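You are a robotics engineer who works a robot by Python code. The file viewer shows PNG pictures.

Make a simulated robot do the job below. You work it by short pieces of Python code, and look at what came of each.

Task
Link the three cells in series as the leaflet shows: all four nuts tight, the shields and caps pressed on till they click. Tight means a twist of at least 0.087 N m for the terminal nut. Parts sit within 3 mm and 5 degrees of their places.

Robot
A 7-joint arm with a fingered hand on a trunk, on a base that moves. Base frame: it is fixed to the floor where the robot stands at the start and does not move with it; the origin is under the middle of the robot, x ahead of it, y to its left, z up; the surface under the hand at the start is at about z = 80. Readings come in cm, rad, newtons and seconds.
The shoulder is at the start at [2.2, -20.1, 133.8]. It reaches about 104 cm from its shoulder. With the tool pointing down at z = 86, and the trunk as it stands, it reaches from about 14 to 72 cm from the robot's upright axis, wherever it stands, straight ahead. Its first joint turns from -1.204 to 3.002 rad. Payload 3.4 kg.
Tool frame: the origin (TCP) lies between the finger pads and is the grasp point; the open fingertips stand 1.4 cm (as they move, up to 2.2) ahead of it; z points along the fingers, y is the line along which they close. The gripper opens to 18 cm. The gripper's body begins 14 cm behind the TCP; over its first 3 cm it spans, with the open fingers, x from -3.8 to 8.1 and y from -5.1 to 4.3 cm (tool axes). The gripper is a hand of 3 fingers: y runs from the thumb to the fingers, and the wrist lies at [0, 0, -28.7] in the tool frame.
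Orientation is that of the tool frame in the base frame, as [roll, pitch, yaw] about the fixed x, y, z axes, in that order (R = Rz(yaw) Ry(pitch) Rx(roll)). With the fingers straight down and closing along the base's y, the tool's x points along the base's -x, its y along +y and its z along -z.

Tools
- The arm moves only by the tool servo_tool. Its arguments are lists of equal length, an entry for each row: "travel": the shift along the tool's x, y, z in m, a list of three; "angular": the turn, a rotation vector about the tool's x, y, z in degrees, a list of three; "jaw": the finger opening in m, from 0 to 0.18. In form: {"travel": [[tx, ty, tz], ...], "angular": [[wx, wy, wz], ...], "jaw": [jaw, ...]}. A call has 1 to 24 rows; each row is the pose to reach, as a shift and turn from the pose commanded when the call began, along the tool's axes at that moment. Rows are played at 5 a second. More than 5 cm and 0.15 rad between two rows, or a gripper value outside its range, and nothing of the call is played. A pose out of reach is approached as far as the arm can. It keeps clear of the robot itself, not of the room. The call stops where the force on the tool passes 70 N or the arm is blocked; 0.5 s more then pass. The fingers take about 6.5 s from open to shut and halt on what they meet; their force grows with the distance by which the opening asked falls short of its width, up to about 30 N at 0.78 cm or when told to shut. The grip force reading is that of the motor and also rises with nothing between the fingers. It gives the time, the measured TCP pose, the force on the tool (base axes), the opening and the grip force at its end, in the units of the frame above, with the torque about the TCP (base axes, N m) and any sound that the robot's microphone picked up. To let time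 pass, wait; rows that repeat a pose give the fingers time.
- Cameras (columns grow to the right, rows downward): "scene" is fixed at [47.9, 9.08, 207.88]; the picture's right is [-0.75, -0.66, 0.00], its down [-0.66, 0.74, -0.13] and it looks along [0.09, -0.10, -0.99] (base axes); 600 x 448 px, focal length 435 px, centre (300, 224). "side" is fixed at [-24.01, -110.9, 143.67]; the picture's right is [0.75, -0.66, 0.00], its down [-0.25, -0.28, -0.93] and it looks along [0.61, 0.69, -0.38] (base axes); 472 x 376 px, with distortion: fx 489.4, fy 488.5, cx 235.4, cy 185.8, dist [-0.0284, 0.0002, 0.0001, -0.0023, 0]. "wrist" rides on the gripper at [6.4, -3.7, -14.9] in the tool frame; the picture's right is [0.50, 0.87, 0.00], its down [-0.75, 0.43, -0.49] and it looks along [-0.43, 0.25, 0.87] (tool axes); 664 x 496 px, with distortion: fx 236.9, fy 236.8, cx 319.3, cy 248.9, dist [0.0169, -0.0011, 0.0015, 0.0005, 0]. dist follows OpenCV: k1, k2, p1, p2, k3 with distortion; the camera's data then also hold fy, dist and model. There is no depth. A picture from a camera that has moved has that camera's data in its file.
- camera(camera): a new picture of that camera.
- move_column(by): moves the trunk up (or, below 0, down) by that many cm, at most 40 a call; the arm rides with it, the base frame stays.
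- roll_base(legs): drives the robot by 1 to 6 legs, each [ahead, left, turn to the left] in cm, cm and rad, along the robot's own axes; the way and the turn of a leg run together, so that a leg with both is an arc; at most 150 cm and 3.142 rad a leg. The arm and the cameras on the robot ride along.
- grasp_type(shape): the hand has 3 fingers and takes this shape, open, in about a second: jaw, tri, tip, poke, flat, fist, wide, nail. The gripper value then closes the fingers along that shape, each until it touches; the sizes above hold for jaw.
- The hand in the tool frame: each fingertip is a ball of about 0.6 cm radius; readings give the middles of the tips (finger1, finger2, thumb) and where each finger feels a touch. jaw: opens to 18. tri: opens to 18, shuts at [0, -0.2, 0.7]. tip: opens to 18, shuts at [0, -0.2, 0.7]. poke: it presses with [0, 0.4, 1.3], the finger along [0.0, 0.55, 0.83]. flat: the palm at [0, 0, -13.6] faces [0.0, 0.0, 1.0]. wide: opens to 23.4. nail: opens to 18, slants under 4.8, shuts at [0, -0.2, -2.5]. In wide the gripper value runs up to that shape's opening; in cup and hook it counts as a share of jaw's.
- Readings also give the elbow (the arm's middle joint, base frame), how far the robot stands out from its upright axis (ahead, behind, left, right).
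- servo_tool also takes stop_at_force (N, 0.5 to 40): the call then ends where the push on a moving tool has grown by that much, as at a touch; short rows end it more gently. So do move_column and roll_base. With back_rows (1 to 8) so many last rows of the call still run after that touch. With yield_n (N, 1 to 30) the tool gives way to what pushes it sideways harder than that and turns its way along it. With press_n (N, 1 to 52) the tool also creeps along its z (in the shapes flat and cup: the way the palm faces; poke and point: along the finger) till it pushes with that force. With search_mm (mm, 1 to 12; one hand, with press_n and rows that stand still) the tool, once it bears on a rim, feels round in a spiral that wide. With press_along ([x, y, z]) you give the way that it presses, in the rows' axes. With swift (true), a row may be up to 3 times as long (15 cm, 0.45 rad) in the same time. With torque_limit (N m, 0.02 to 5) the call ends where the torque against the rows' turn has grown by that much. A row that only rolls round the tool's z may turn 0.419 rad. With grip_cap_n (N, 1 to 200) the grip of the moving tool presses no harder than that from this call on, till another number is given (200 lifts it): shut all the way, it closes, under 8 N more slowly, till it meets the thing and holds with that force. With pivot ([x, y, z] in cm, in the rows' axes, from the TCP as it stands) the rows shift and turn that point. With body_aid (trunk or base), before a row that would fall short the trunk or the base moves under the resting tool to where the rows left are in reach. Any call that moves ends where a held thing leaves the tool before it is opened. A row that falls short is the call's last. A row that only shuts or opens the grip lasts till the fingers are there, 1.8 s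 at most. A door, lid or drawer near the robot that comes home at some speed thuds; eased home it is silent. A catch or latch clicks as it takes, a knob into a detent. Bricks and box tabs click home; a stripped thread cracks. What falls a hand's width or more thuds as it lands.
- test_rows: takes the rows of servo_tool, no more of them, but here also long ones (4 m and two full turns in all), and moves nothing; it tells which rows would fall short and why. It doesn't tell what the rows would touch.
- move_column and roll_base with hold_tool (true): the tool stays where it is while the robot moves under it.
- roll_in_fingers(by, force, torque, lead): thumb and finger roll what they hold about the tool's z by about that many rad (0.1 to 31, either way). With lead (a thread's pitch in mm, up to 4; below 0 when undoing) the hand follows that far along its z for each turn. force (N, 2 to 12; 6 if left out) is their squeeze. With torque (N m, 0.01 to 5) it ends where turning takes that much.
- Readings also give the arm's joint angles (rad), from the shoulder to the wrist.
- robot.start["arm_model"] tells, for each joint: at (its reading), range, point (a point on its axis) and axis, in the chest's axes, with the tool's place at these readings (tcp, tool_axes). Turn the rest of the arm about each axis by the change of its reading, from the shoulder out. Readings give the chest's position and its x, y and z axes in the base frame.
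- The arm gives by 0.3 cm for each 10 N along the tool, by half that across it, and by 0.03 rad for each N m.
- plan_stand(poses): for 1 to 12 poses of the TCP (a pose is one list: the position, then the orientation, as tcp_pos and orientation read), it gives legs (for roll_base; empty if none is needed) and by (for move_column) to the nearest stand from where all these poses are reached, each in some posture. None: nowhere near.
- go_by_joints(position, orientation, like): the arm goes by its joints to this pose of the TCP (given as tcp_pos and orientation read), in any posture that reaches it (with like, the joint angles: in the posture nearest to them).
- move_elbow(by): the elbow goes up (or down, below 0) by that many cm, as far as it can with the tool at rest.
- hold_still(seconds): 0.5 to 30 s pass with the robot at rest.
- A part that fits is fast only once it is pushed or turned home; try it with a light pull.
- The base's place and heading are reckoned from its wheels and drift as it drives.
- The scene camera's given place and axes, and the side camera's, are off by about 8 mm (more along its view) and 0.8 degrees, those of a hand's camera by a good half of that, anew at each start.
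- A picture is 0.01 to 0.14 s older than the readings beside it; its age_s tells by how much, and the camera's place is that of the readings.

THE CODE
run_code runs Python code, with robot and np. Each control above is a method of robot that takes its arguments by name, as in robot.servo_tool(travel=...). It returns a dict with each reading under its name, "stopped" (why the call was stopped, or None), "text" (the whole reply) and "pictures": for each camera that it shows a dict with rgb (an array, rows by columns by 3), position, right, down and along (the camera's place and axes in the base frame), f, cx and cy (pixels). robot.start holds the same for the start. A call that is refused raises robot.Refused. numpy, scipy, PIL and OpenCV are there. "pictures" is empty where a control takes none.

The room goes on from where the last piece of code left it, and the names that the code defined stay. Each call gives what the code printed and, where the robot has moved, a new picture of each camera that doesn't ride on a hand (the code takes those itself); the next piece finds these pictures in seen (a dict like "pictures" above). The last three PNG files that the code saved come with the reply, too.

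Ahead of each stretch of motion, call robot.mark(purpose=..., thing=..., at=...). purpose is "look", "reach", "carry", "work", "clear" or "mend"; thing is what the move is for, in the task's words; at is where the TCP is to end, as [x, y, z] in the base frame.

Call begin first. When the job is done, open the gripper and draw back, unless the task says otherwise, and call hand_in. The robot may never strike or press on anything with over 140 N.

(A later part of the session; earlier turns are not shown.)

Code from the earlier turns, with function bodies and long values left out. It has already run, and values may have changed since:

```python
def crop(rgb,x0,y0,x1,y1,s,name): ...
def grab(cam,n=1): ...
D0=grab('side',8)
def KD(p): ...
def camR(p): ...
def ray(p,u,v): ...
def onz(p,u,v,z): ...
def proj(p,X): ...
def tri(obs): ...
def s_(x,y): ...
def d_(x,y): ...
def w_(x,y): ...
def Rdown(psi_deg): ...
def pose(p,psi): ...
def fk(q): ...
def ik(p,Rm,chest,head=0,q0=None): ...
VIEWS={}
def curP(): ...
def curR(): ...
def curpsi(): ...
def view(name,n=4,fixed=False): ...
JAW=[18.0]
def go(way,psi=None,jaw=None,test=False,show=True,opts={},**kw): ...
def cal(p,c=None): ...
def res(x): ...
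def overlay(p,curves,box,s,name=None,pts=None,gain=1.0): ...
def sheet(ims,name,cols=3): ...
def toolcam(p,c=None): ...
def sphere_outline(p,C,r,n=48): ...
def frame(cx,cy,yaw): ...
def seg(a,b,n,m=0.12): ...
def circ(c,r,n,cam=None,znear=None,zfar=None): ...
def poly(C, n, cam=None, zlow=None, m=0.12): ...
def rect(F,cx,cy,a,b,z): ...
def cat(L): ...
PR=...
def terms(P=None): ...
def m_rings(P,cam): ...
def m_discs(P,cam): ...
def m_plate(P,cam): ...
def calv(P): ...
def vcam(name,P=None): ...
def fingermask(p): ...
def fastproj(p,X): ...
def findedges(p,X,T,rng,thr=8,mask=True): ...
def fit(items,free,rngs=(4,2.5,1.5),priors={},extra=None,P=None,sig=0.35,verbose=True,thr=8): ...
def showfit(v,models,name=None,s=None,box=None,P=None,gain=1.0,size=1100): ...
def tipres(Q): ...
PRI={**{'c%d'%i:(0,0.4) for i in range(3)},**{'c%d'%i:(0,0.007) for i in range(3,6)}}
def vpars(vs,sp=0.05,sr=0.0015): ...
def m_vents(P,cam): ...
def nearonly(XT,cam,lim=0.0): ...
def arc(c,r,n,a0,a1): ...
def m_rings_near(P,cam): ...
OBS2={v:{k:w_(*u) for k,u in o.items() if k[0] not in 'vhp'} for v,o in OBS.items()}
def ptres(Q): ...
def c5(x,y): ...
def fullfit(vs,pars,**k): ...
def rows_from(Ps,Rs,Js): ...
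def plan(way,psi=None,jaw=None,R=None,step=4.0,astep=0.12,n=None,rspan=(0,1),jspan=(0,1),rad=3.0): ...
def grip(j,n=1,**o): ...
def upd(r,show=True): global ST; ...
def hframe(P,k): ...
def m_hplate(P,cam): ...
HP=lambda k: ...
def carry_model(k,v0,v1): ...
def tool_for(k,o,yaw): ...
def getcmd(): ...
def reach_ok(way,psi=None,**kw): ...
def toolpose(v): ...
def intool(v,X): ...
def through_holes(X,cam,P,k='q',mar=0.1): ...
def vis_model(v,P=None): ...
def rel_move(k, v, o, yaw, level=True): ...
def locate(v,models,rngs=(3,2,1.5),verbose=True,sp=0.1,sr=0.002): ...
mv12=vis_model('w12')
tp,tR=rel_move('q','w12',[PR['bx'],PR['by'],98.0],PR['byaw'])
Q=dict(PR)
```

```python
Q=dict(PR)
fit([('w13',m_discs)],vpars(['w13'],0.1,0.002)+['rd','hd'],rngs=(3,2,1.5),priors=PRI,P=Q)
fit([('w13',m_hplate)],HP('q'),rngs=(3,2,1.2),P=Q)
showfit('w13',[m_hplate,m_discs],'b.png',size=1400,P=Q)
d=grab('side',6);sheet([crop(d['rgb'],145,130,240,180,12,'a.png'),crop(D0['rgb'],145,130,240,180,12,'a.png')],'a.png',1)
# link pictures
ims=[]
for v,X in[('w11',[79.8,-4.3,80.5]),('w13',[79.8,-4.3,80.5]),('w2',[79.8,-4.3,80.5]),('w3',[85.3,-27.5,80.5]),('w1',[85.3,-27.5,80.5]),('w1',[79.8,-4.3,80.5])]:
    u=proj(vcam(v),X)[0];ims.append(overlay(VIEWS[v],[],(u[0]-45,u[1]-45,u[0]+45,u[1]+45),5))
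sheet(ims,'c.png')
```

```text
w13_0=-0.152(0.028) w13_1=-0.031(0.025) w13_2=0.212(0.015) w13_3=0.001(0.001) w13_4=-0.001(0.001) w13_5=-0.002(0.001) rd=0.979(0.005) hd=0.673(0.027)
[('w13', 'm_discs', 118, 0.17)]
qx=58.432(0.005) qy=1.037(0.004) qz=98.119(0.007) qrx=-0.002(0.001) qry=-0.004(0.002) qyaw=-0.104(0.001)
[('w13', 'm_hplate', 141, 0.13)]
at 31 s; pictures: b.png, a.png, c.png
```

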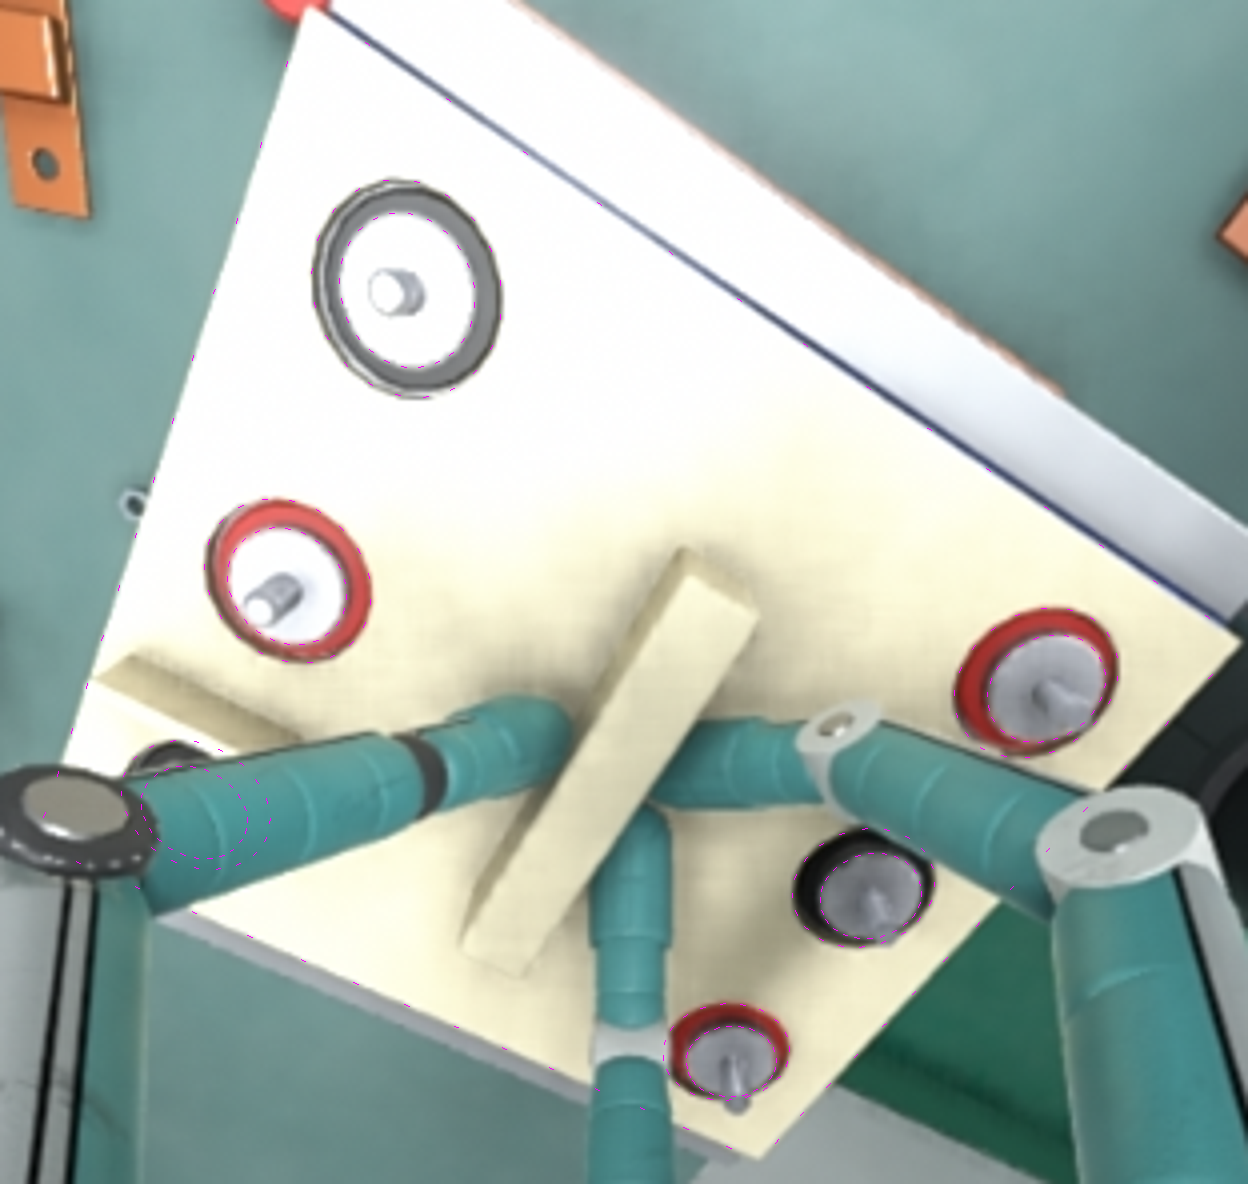

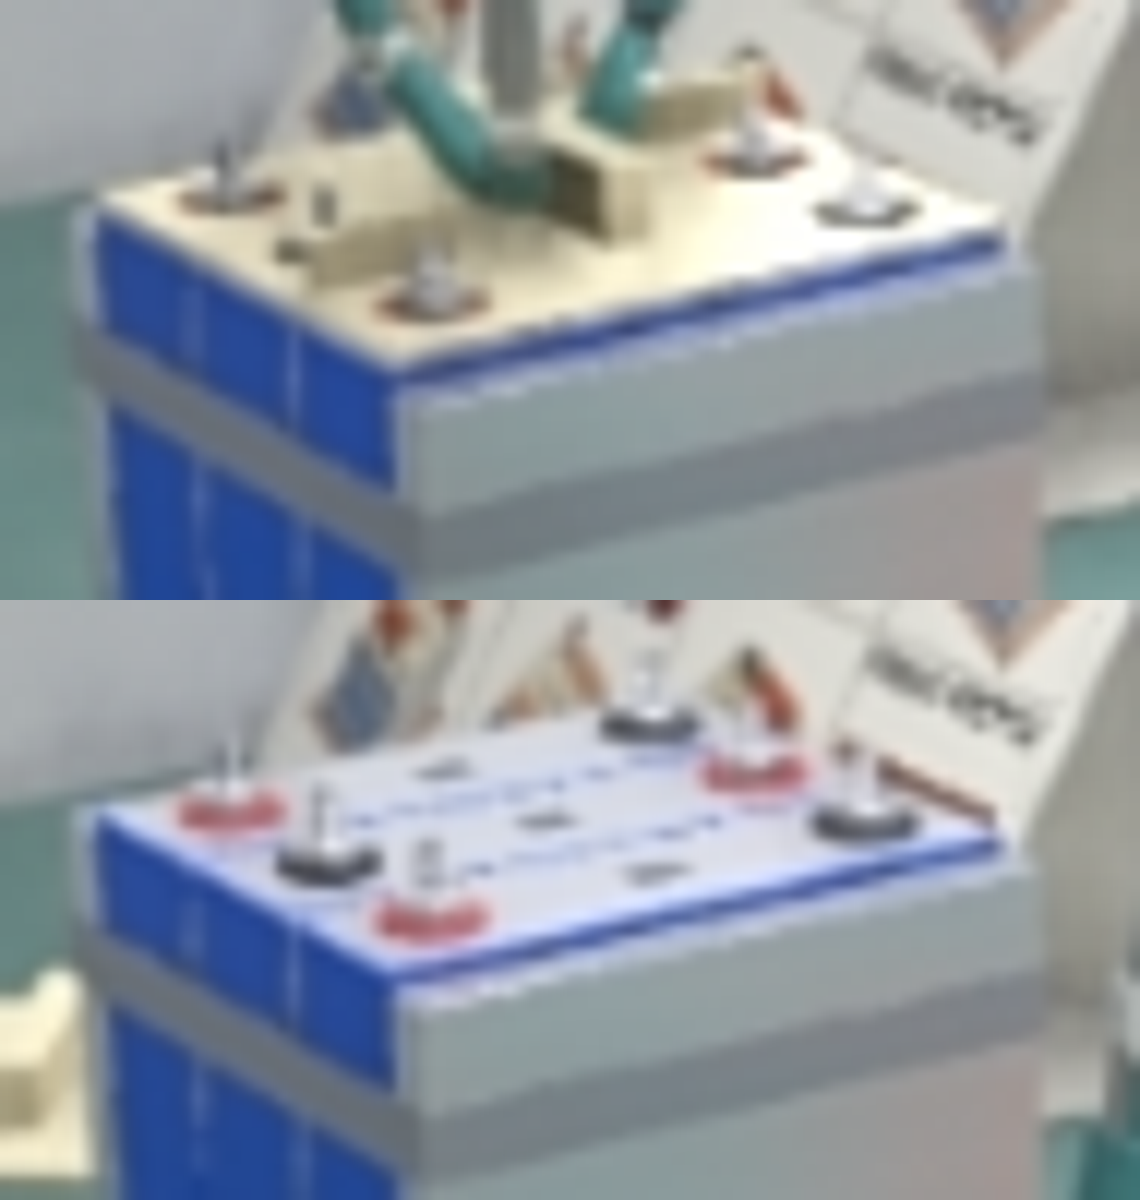

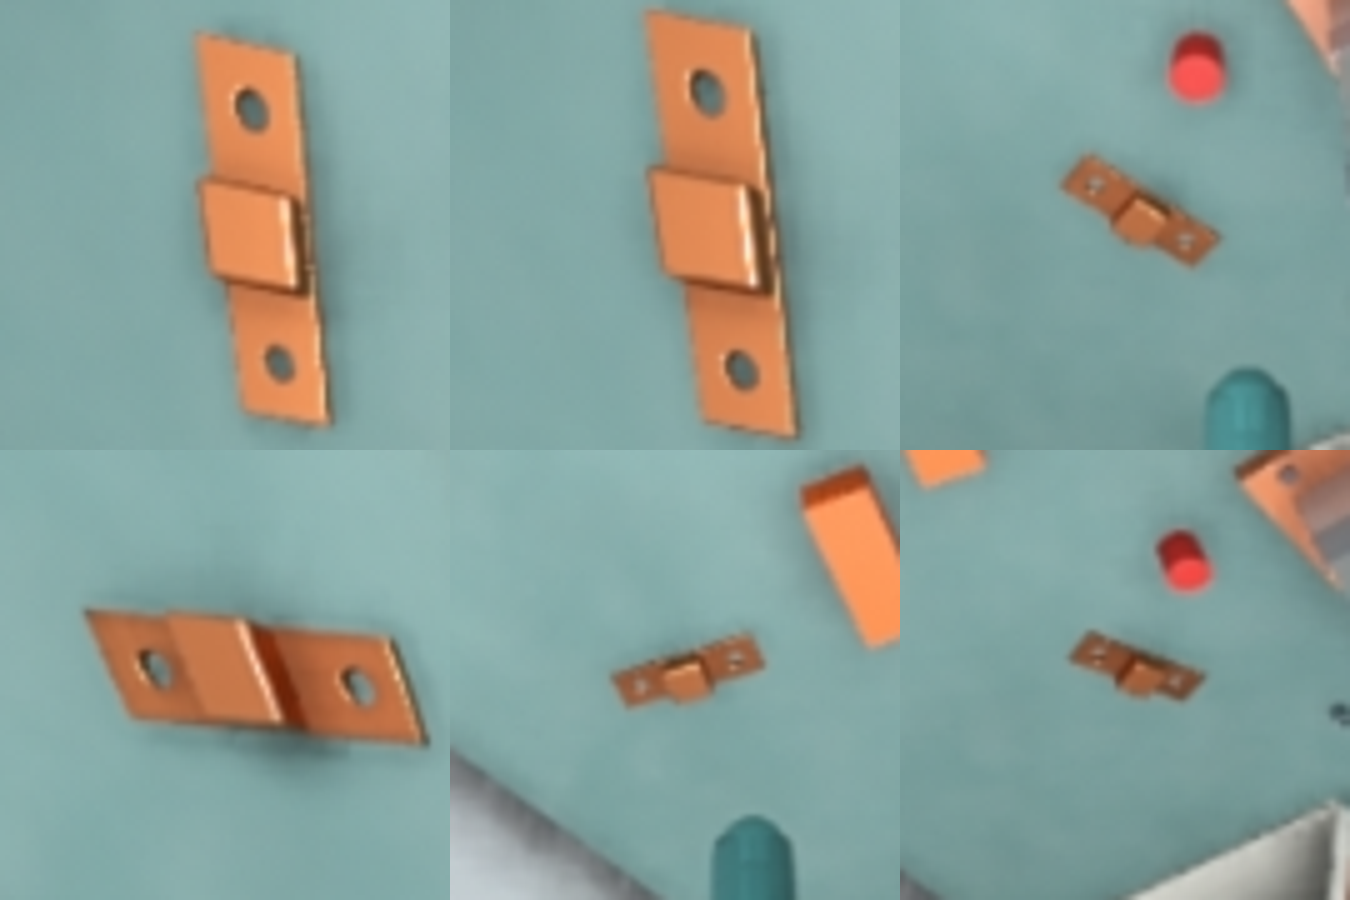

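```python
for k in HP('q')+vpars(['w13']): PR[k]=Q[k]
PR.update(La=3.8,Lb=1.0,Lt=0.2,Lh=0.36,Ha=1.0,Hb=1.0,Hh=1.0)
I3=lambda X:np.array(X,float)
def link_model(k,hump=True):
    def m(P,cam):
        F,Rm=hframe(P,k);F0,Rm0=hframe(PR,k);c=(cam-F0([0,0,0]))@Rm0
        a,b=P['La'],P['Lb'];L=poly(rect(I3,0,0,a,b,0),5,c,-P['Lt'])[0::2]
        for sy in(-1,1):
            z=-P['Lt'] if c[1]*sy>1 else 0
            for sx in(-1,1): L.append(seg([sx*1.9,sy*b,z],[sx*a,sy*b,z],5))
        for sx in(-1,1):
            X,T=circ([sx*2.5,0,0],P['Lh'],14);N=np.c_[T[:,1],-T[:,0],0*T[:,0]];X[(N@(c-[sx*2.5,0,0]))<0,2]=-P['Lt'];L.append((X,T))
        if hump: L+=poly(rect(I3,0,0,P['Ha'],P['Hb'],P['Hh']),4,m=0.25)
        X,T=cat(L);return F(X),T@Rm.T
    m.__name__='link'+k;return m
mA,mB=link_model('A'),link_model('B')
def gtri(n): return tri([(vcam(v),*o[n]) for v,o in OBS2.items() if n in o])[0]
for k,n in(('A','l1'),('B','l2')):
    a,b=gtri(n+'a'),gtri(n+'b');c=(a+b)/2;PR.update(zip(HP(k),[c[0],c[1],c[2],0,0,np.arctan2(*(b-a)[1::-1])]));print(k,a,b)
for n in('nutA','nutB','nutC','nutD'): print(n,gtri(n))
fit([('w11',mA),('w13',mA),('w2',mA),('w3',mB),('w1',mB)],['Ax','Ay','Az','Ayaw','Bx','By','Bz','Byaw','La','Lb','Lh','Ha','Hb','Hh'],rngs=(3,2,1.5))
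sheet([showfit(v,[m],size=600) for v,m in[('w11',mA),('w13',mA),('w2',mA),('w3',mB),('w1',mB)]],'a.png')
# stud tops in w13
p=vcam('w13');T_=terms()
cur=[]
for n,c in T_.items():
    cur.append(proj(p,circ(c+[0,0,1.0],0.3,24)[0]));cur.append(proj(p,circ(c+[0,0,2.6],0.3,24)[0]));cur.append(proj(p,circ(c+[0,0,1.0],0.9,36)[0]))
sheet([overlay(p,cur,(u[0]-25,u[1]-25,u[0]+25,u[1]+25),9) for u in proj(p,[c+[0,0,1] for c in T_.values()])],'b.png')
```

```text
A [79.852 -6.887 80.144] [78.303 -2.029 80.07 ]
B [ 87.123 -28.606  80.243] [ 82.555 -26.217  80.264]
nutA [ 47.615 -31.375  80.71 ]
nutB [ 37.698 -16.052  80.608]
nutC [43.628  5.163 80.275]
nutD [74.048  6.578 80.329]
Ax=79.200(0.019) Ay=-4.381(0.005) Az=80.061(0.036) Ayaw=1.846(0.002) Bx=84.898(0.016) By=-27.421(0.011) Bz=80.283(0.020) Byaw=2.649(0.003) La=3.677(0.008) Lb=1.060(0.006) Lh=0.418(0.005) Ha=0.883(0.008) Hb=1.061(0.008) Hh=0.786(0.017)
[('w11', 'linkA', 74, 0.13), ('w13', 'linkA', 74, 0.12), ('w2', 'linkA', 74, 0.23), ('w3', 'linkB', 74, 0.28), ('w1', 'linkB', 74, 0.19)]
at 31 s; pictures: a.png, b.png
```

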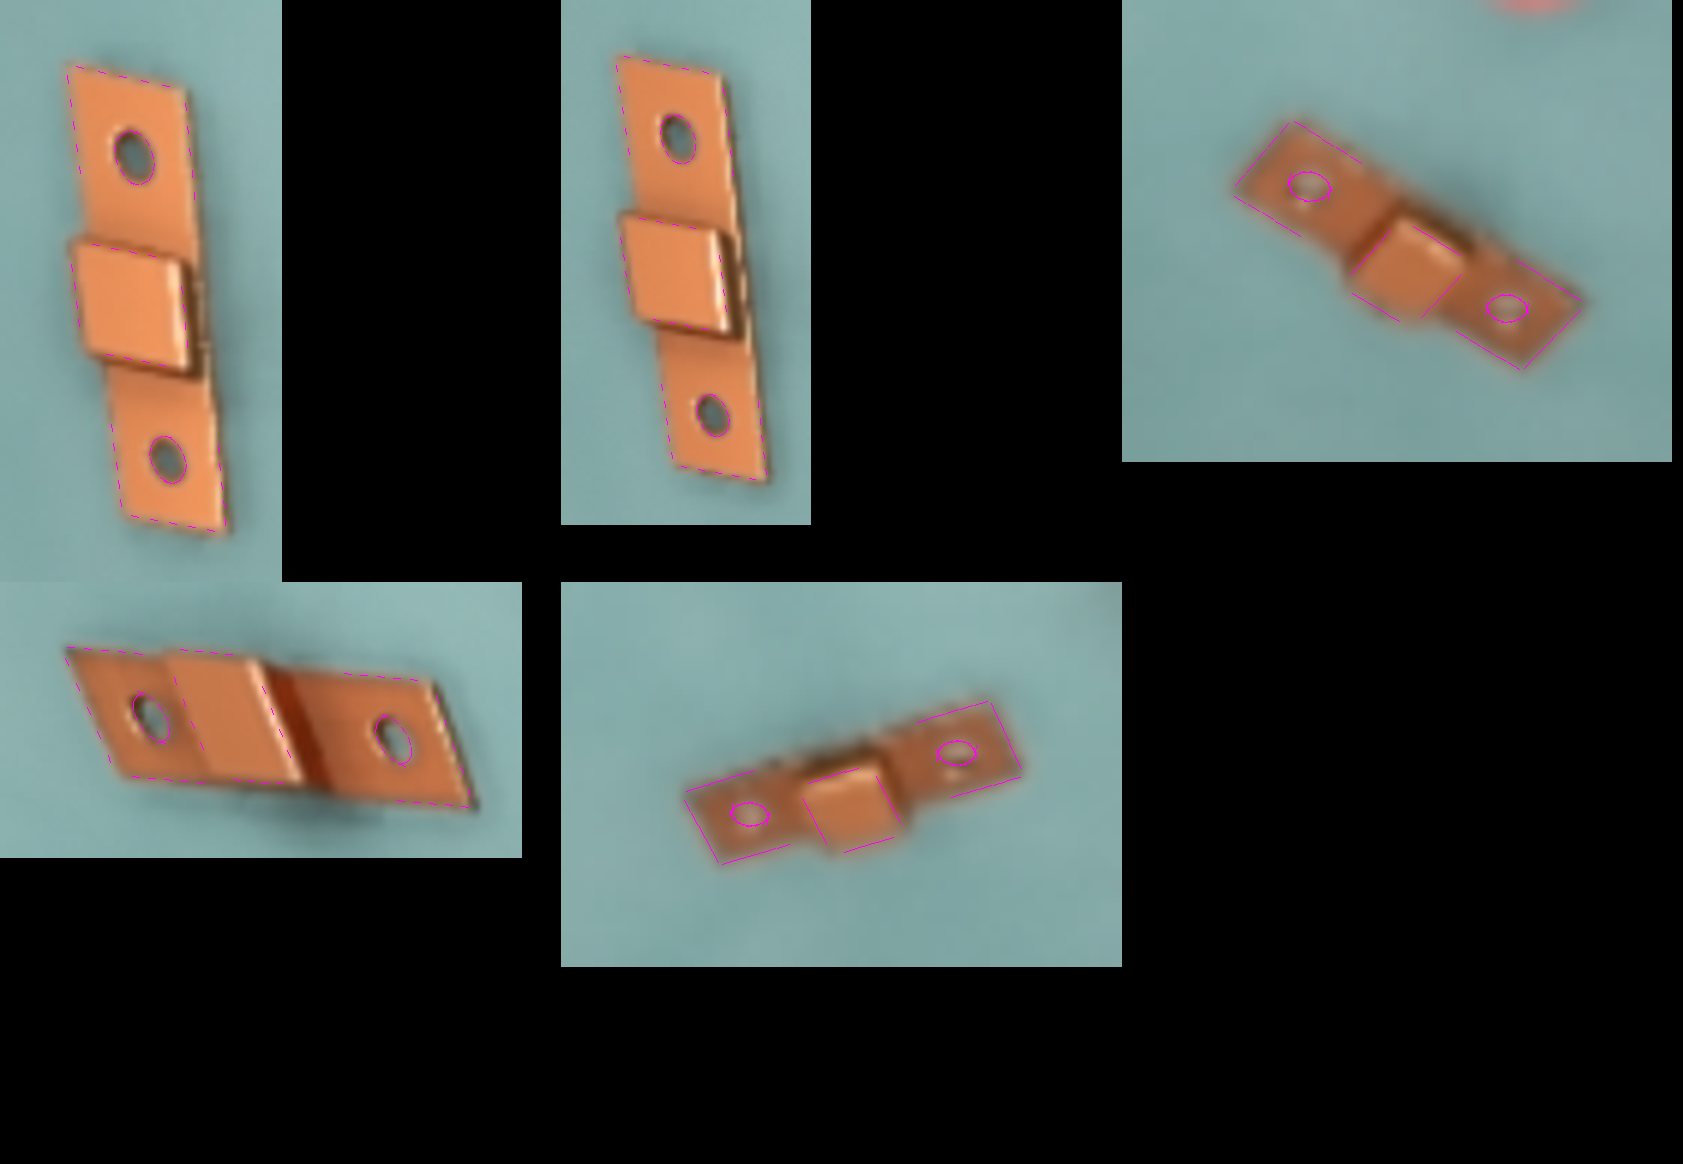

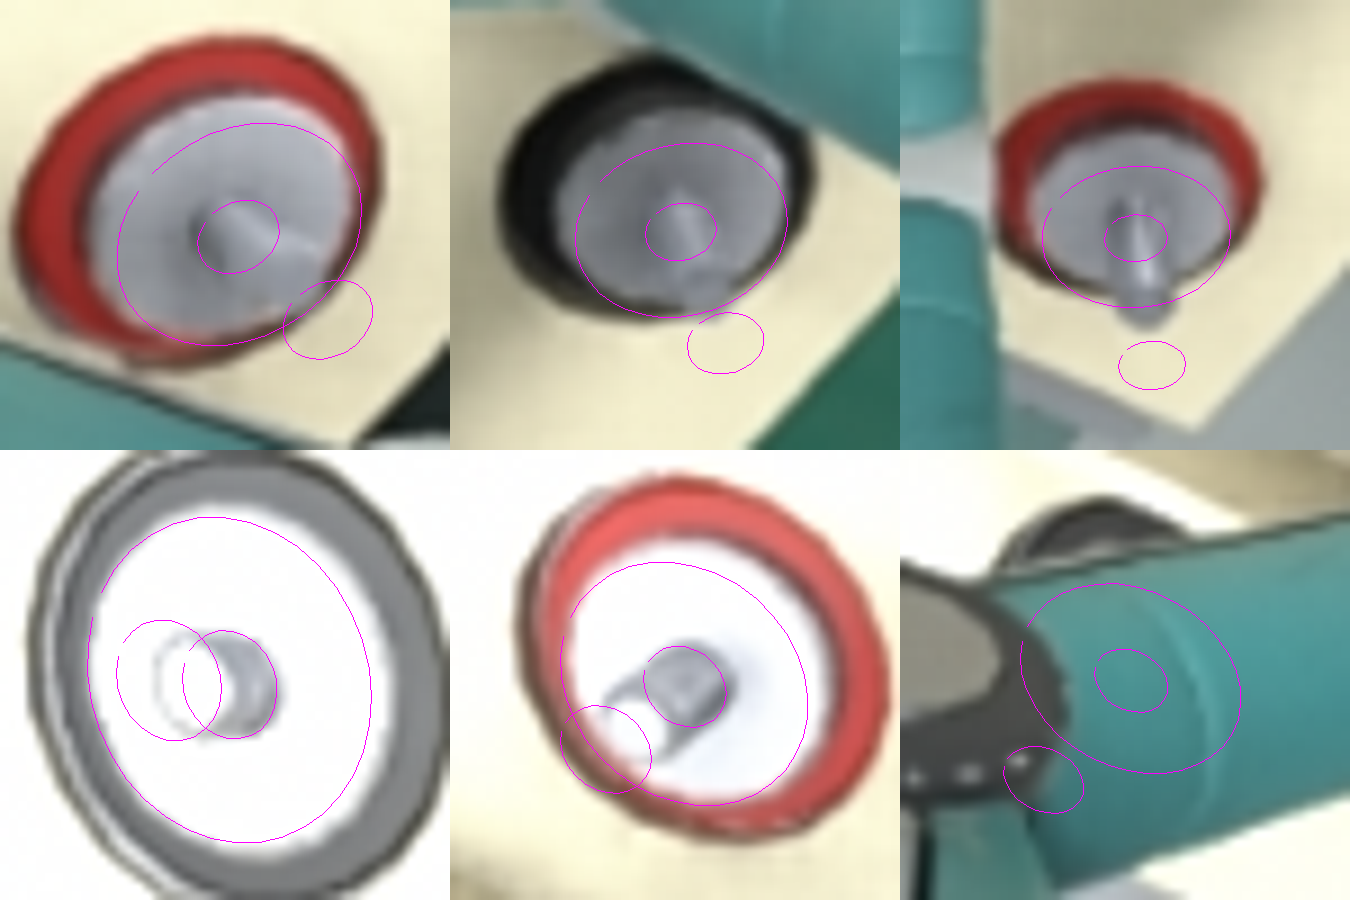

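```python
c=curP()
robot.mark(purpose='clear',thing='cover plate',at=[c[0]+3,c[1]-1,105])
grip(3.6)
go([c+[0,0,3.2],[c[0]+3.5,c[1]-1,105]],psi=88,step=2.0,rspan=(0.4,1),rad=1.5)
p=view('w14',fixed=True);crop(p['rgb'],0,0,664,496,2,'a.png')
robot.mark(purpose='reach',thing='first link',at=[79.2,-4.4,80])
upd(robot.grasp_type(shape='nail'));JAW[0]=18
p=view('w15',fixed=True);crop(p['rgb'],0,0,664,496,2,'b.png')
```

```text
time: 32.3 | tcp_pos: [57.95, 1.14, 99.73] | orientation: [-3.115, -0.001, -1.675] | ft_force: [0.1, -1.0, 0.2] | mean force: [-0.15, -0.3, -0.21] | torque: [-0.02, -0.01, -0.02] | gripper_width: 3.66 | grasp_force: 0.0 | fingertips: [[1.98, 1.2, 0.75], [-2.02, 1.23, 0.7], [0.01, -2.44, 0.69]] | joint angles: [1.304, 0.757, -1.435, 2.248, 1.353, -1.662, -1.368] | elbow: [50.43, -34.64, 126.47] | joints allow a turn about the tool's z of: [4.363, -1.571]
time: 34.1 | tcp_pos: [61.5, 0.03, 104.93] | orientation: [3.14, 0.001, -1.607] | ft_force: [0.7, 0.2, -0.5] | torque: [0.01, 0.01, -0.02] | gripper_width: 3.69 | grasp_force: 0.1 | fingertips: [[1.98, 1.2, 0.75], [-2.02, 1.23, 0.7], [0.01, -2.44, 0.69]] | joint angles: [1.389, 0.763, -1.353, 2.145, 1.504, -1.719, -1.541] | elbow: [50.64, -34.95, 128.87] | joints allow a turn about the tool's z of: [4.538, -1.396]
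time: 35.0 | tcp_pos: [61.51, -0.0, 104.88] | orientation: [3.14, 0.001, -1.607] | ft_force: [-0.3, 0.2, 0.8] | torque: [0.03, -0.02, 0.0] | gripper_width: 17.98 | grasp_force: 0.0 | fingertips: [[8.22, 4.71, 0.78], [-8.28, 4.82, 0.77], [-0.05, -9.61, 0.78]] | joint angles: [1.389, 0.763, -1.353, 2.145, 1.503, -1.719, -1.541] | elbow: [51.02, -34.72, 129.03]
at 35 s; pictures: scene, side, a.png, b.png
```

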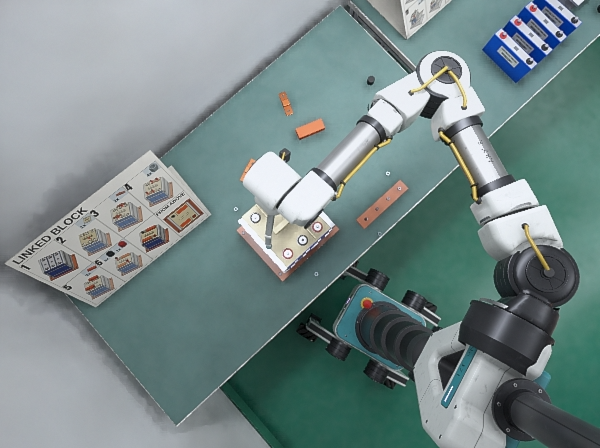

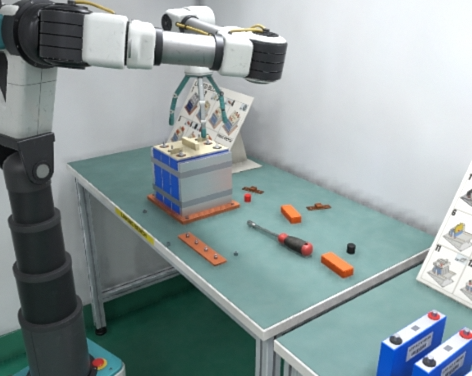

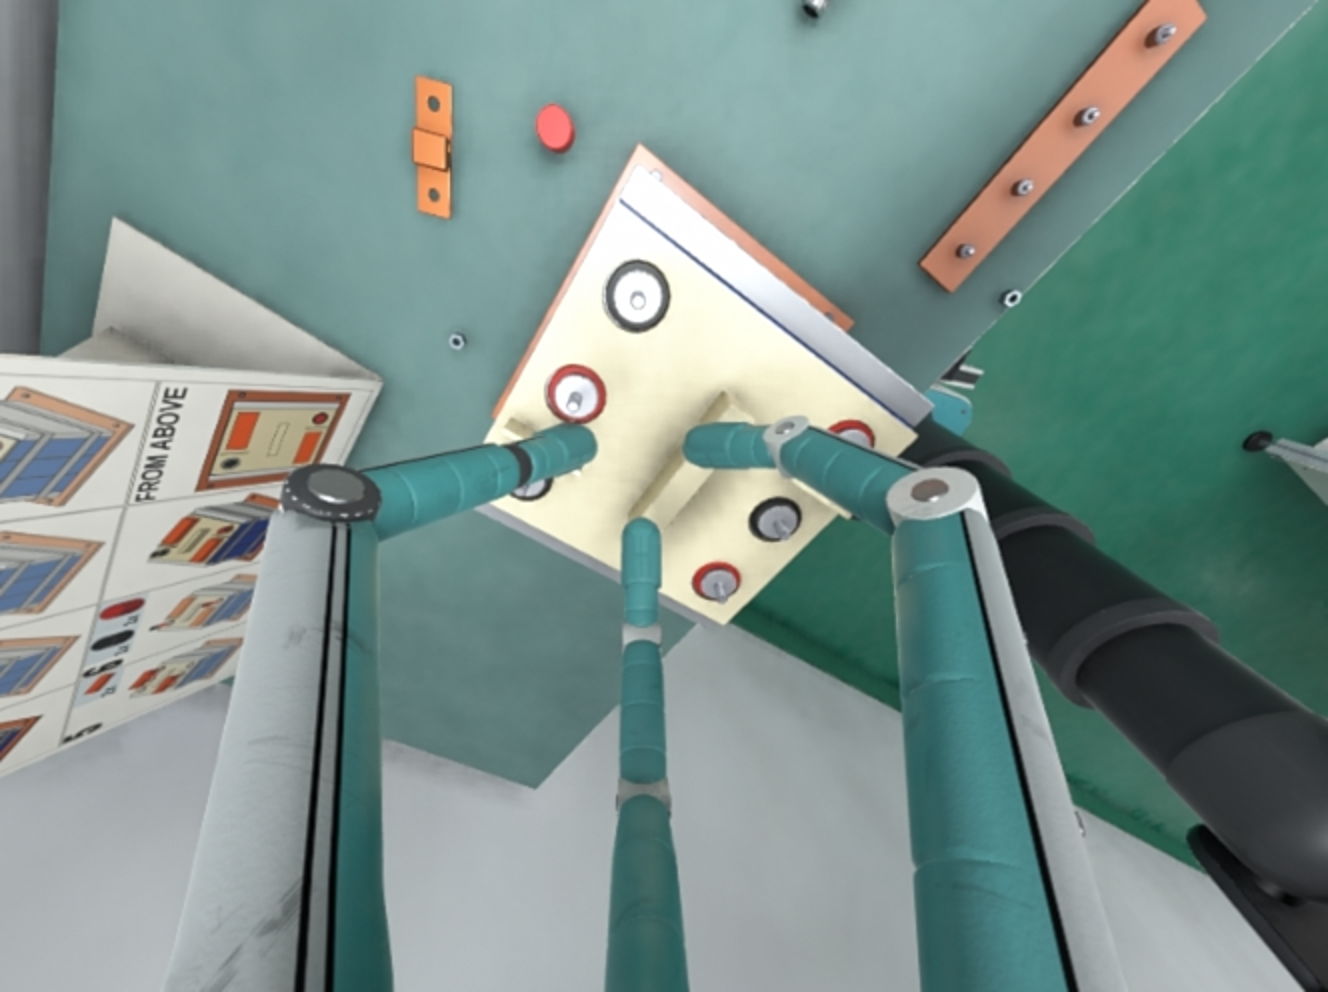

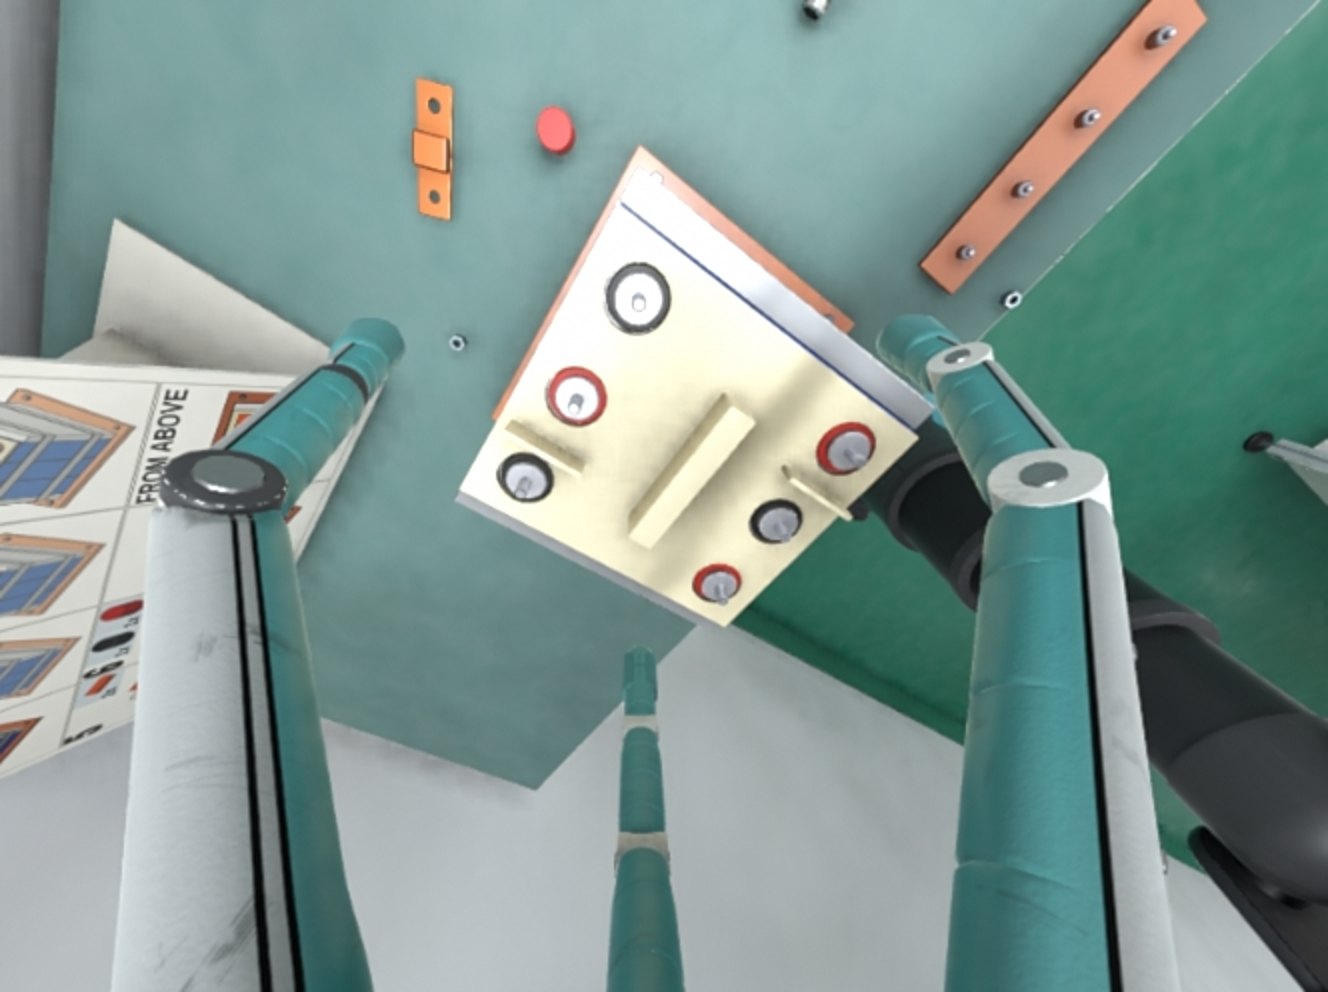

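```python
psi=np.degrees(PR['Ayaw'])
tg=np.array([PR['Ax'],PR['Ay'],84.5])+Rdown(psi).apply([0,0.4,0])
way=[[tg[0],tg[1],104.5],tg]
assert reach_ok([way[0],tg-[0,0,6.5]],psi,rad=8)
go(way,psi,4.2,n=24,rad=8)
p=view('w16',fixed=True);crop(p['rgb'],0,0,664,496,2,'a.png');crop(p['rgb'],250,170,390,300,8,'b.png');crop(p['side']['rgb'],215,130,295,210,12,'c.png')
print([robot.camera(camera='wrist')['pictures']['wrist']['age_s'] for i in range(8)])
```

```text
time: 40.5 | tcp_pos: [78.89, -4.38, 84.52] | orientation: [3.135, 0.002, -1.297] | ft_force: [-0.4, -0.5, -0.2] | torque: [-0.04, 0.04, 0.02] | gripper_width: 4.15 | grasp_force: 0.1 | fingertips: [[2.4, 1.38, -2.53], [-2.37, 1.33, -2.5], [0.02, -2.69, -2.48]] | joint angles: [1.189, 0.572, -1.489, 1.365, 1.276, -1.382, -2.407] | elbow: [51.76, -27.94, 121.52] | joints allow a turn about the tool's z of: [6.283, -0.524]
[0.119, 0.119, 0.119, 0.119, 0.119, 0.119, 0.119, 0.119]
at 40 s; pictures: scene, side, a.png, b.png, c.png
```

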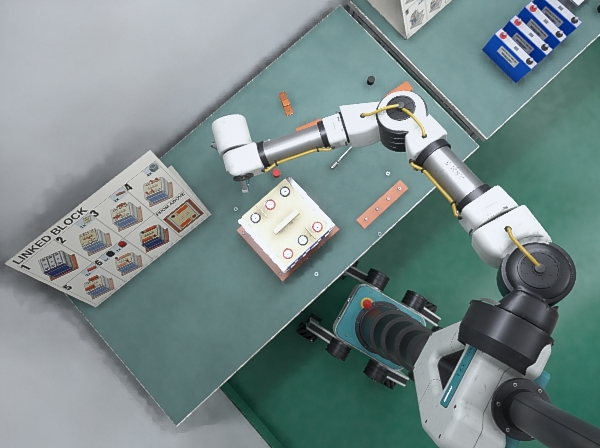

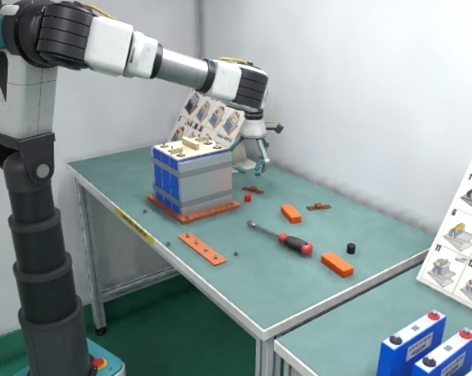

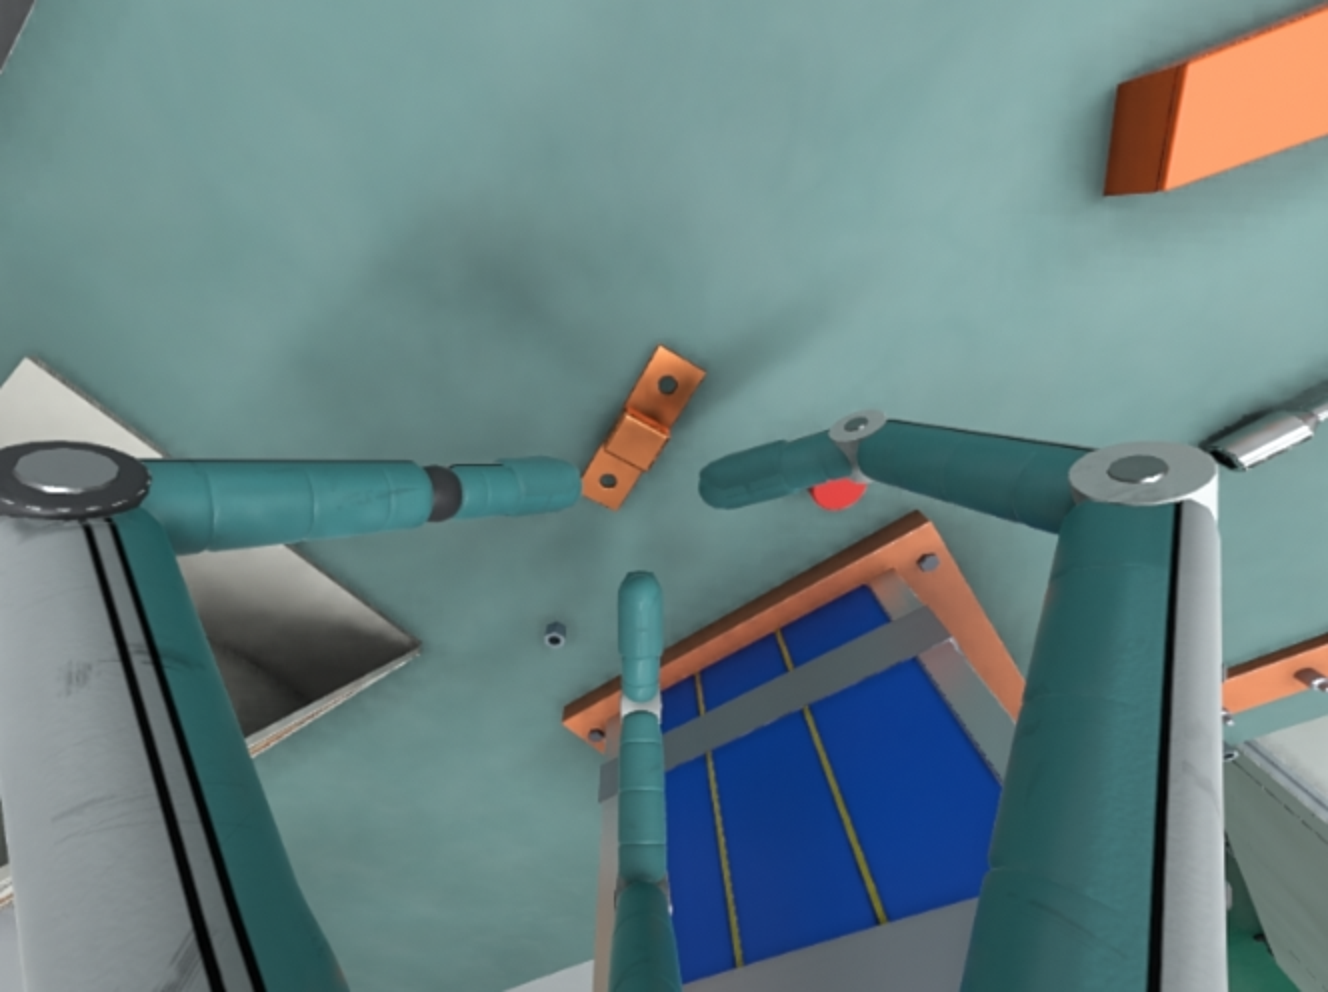

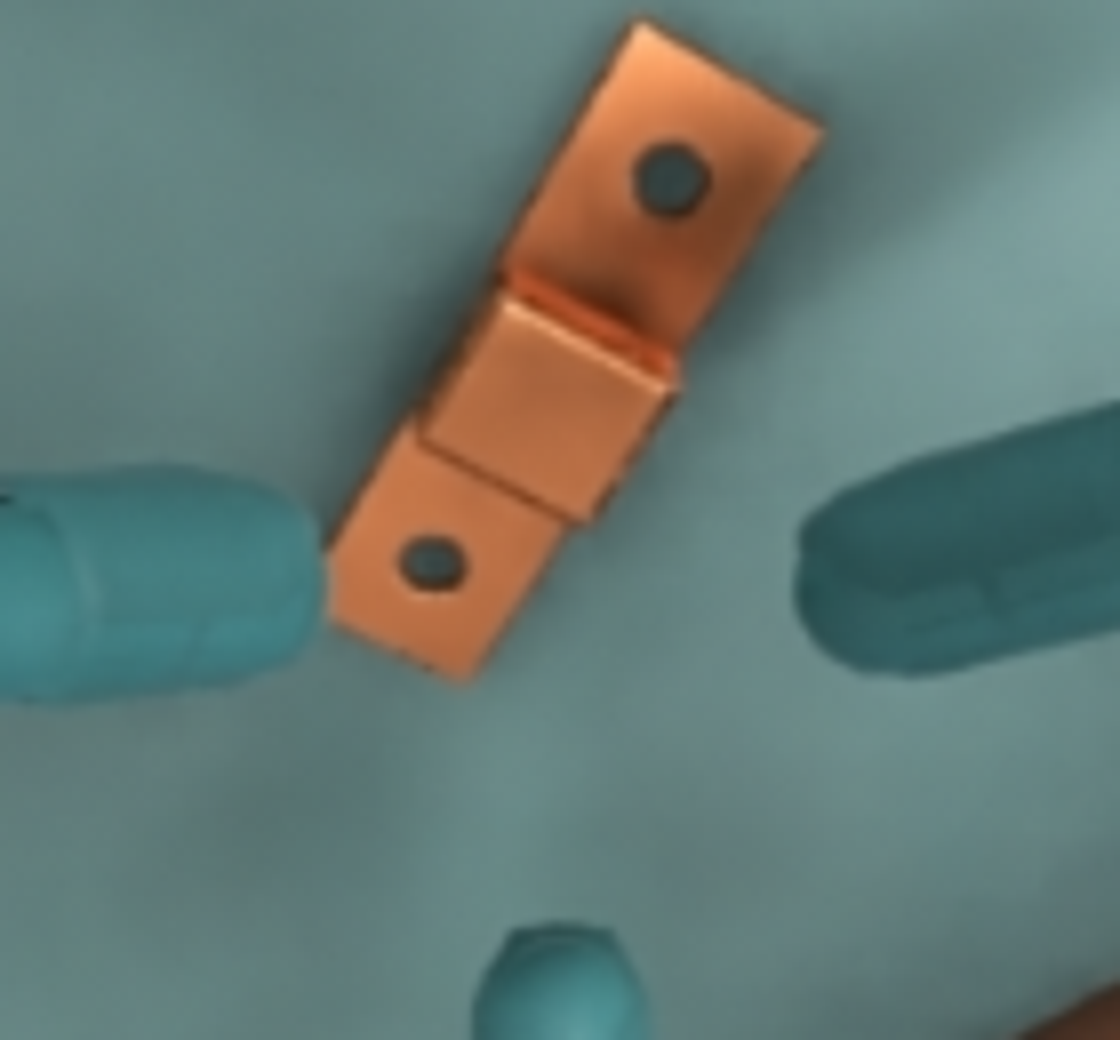

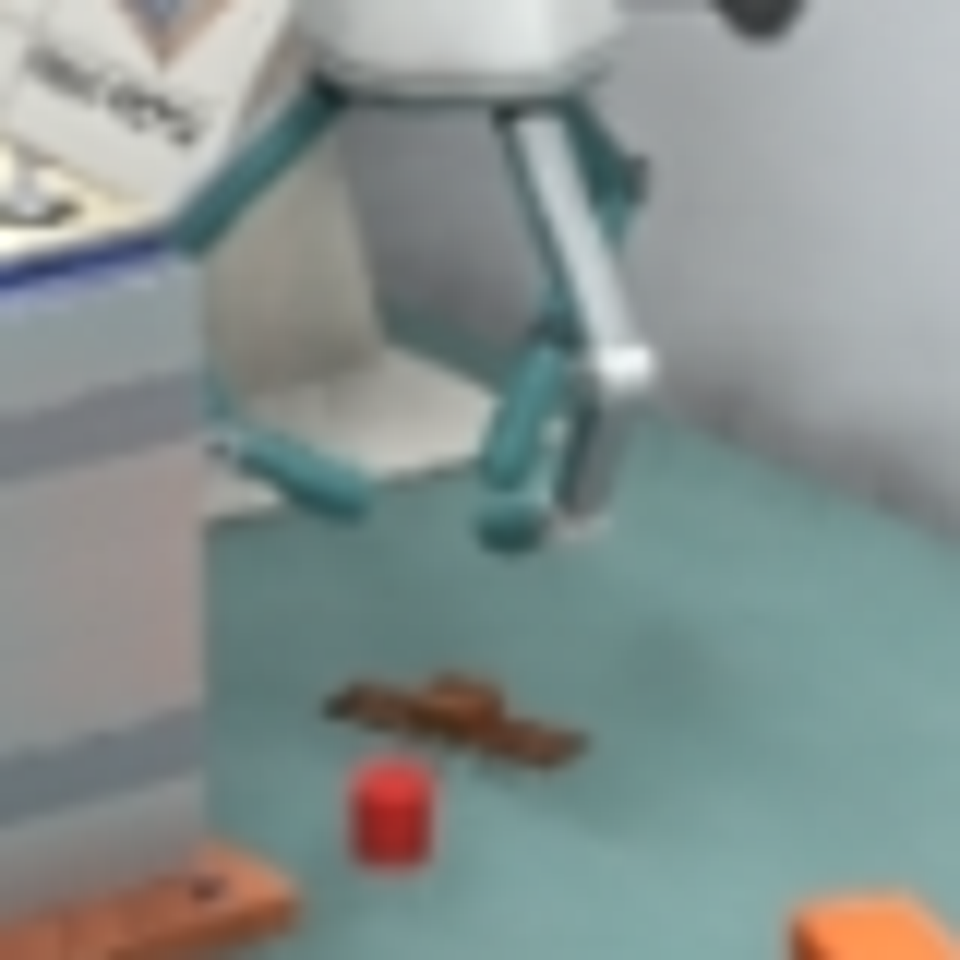

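```python
tc=toolcam(VIEWS['w16'],calv(PR))
def onplane(p,u,v,n,d):
    o,dr=ray(p,u,v);n=np.array(n,float);return o+dr*(d-o@n)/(dr@n)
e1=np.array([0.866,0.5,0]);n1=np.array([0.5,-0.866,0])
for nm,u,off in[('tip end',(699,487),0),('distal mid',(785,470),0),('DIP',(857,424),0.7),('PIP',(1137,468),0.8)]:
    X=onplane(tc,*w_(*u),n1,off);print('f1',nm,round(X@e1,2),round(X[2],2))
for nm,u,off in[('tip end',(581,485),0),('distal mid',(505,487),0),('DIP',(443,493),0),('PIP',(65,470),0.8)]:
    X=onplane(tc,*w_(*u),[1,0,0],off);print('th',nm,round(-X[1],2),round(X[2],2))
tips=np.array([[2.34,1.35,-2.5],[-2.34,1.35,-2.5],[0,-2.7,-2.5]])
overlay(tc,[proj(tc,sphere_outline(tc,C,0.6)) for C in tips],(230,200,420,330),7,'b.png',gain=1.6)
fit([('w16',mA)],['Ax','Ay','Az','Ayaw','La','Lb','Lh','Ha','Hb','Hh'],rngs=(4,2,1.5))
showfit('w16',[mA],'a.png')
u=proj(vcam('w16'),[74,6.5,80.5])[0];overlay(VIEWS['w16'],[],(u[0]-15,u[1]-15,u[0]+15,u[1]+15),25,'c.png',gain=1.5)
```

```text
f1 tip end 2.05 -2.11
f1 distal mid 4.42 -3.4
f1 DIP 6.28 -4.11
f1 PIP 8.25 -8.77
th tip end 2.05 -1.96
th distal mid 4.0 -3.92
th DIP 5.13 -5.28
th PIP 8.73 -9.24
Ax=78.982(0.020) Ay=-4.522(0.019) Az=80.532(0.067) Ayaw=1.843(0.002) La=3.638(0.017) Lb=1.039(0.009) Lh=0.407(0.007) Ha=0.868(0.011) Hb=0.956(0.011) Hh=0.718(0.031)
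[('w16', 'linkA', 70, 0.1)]
at 40 s; pictures: b.png, a.png, c.png
```

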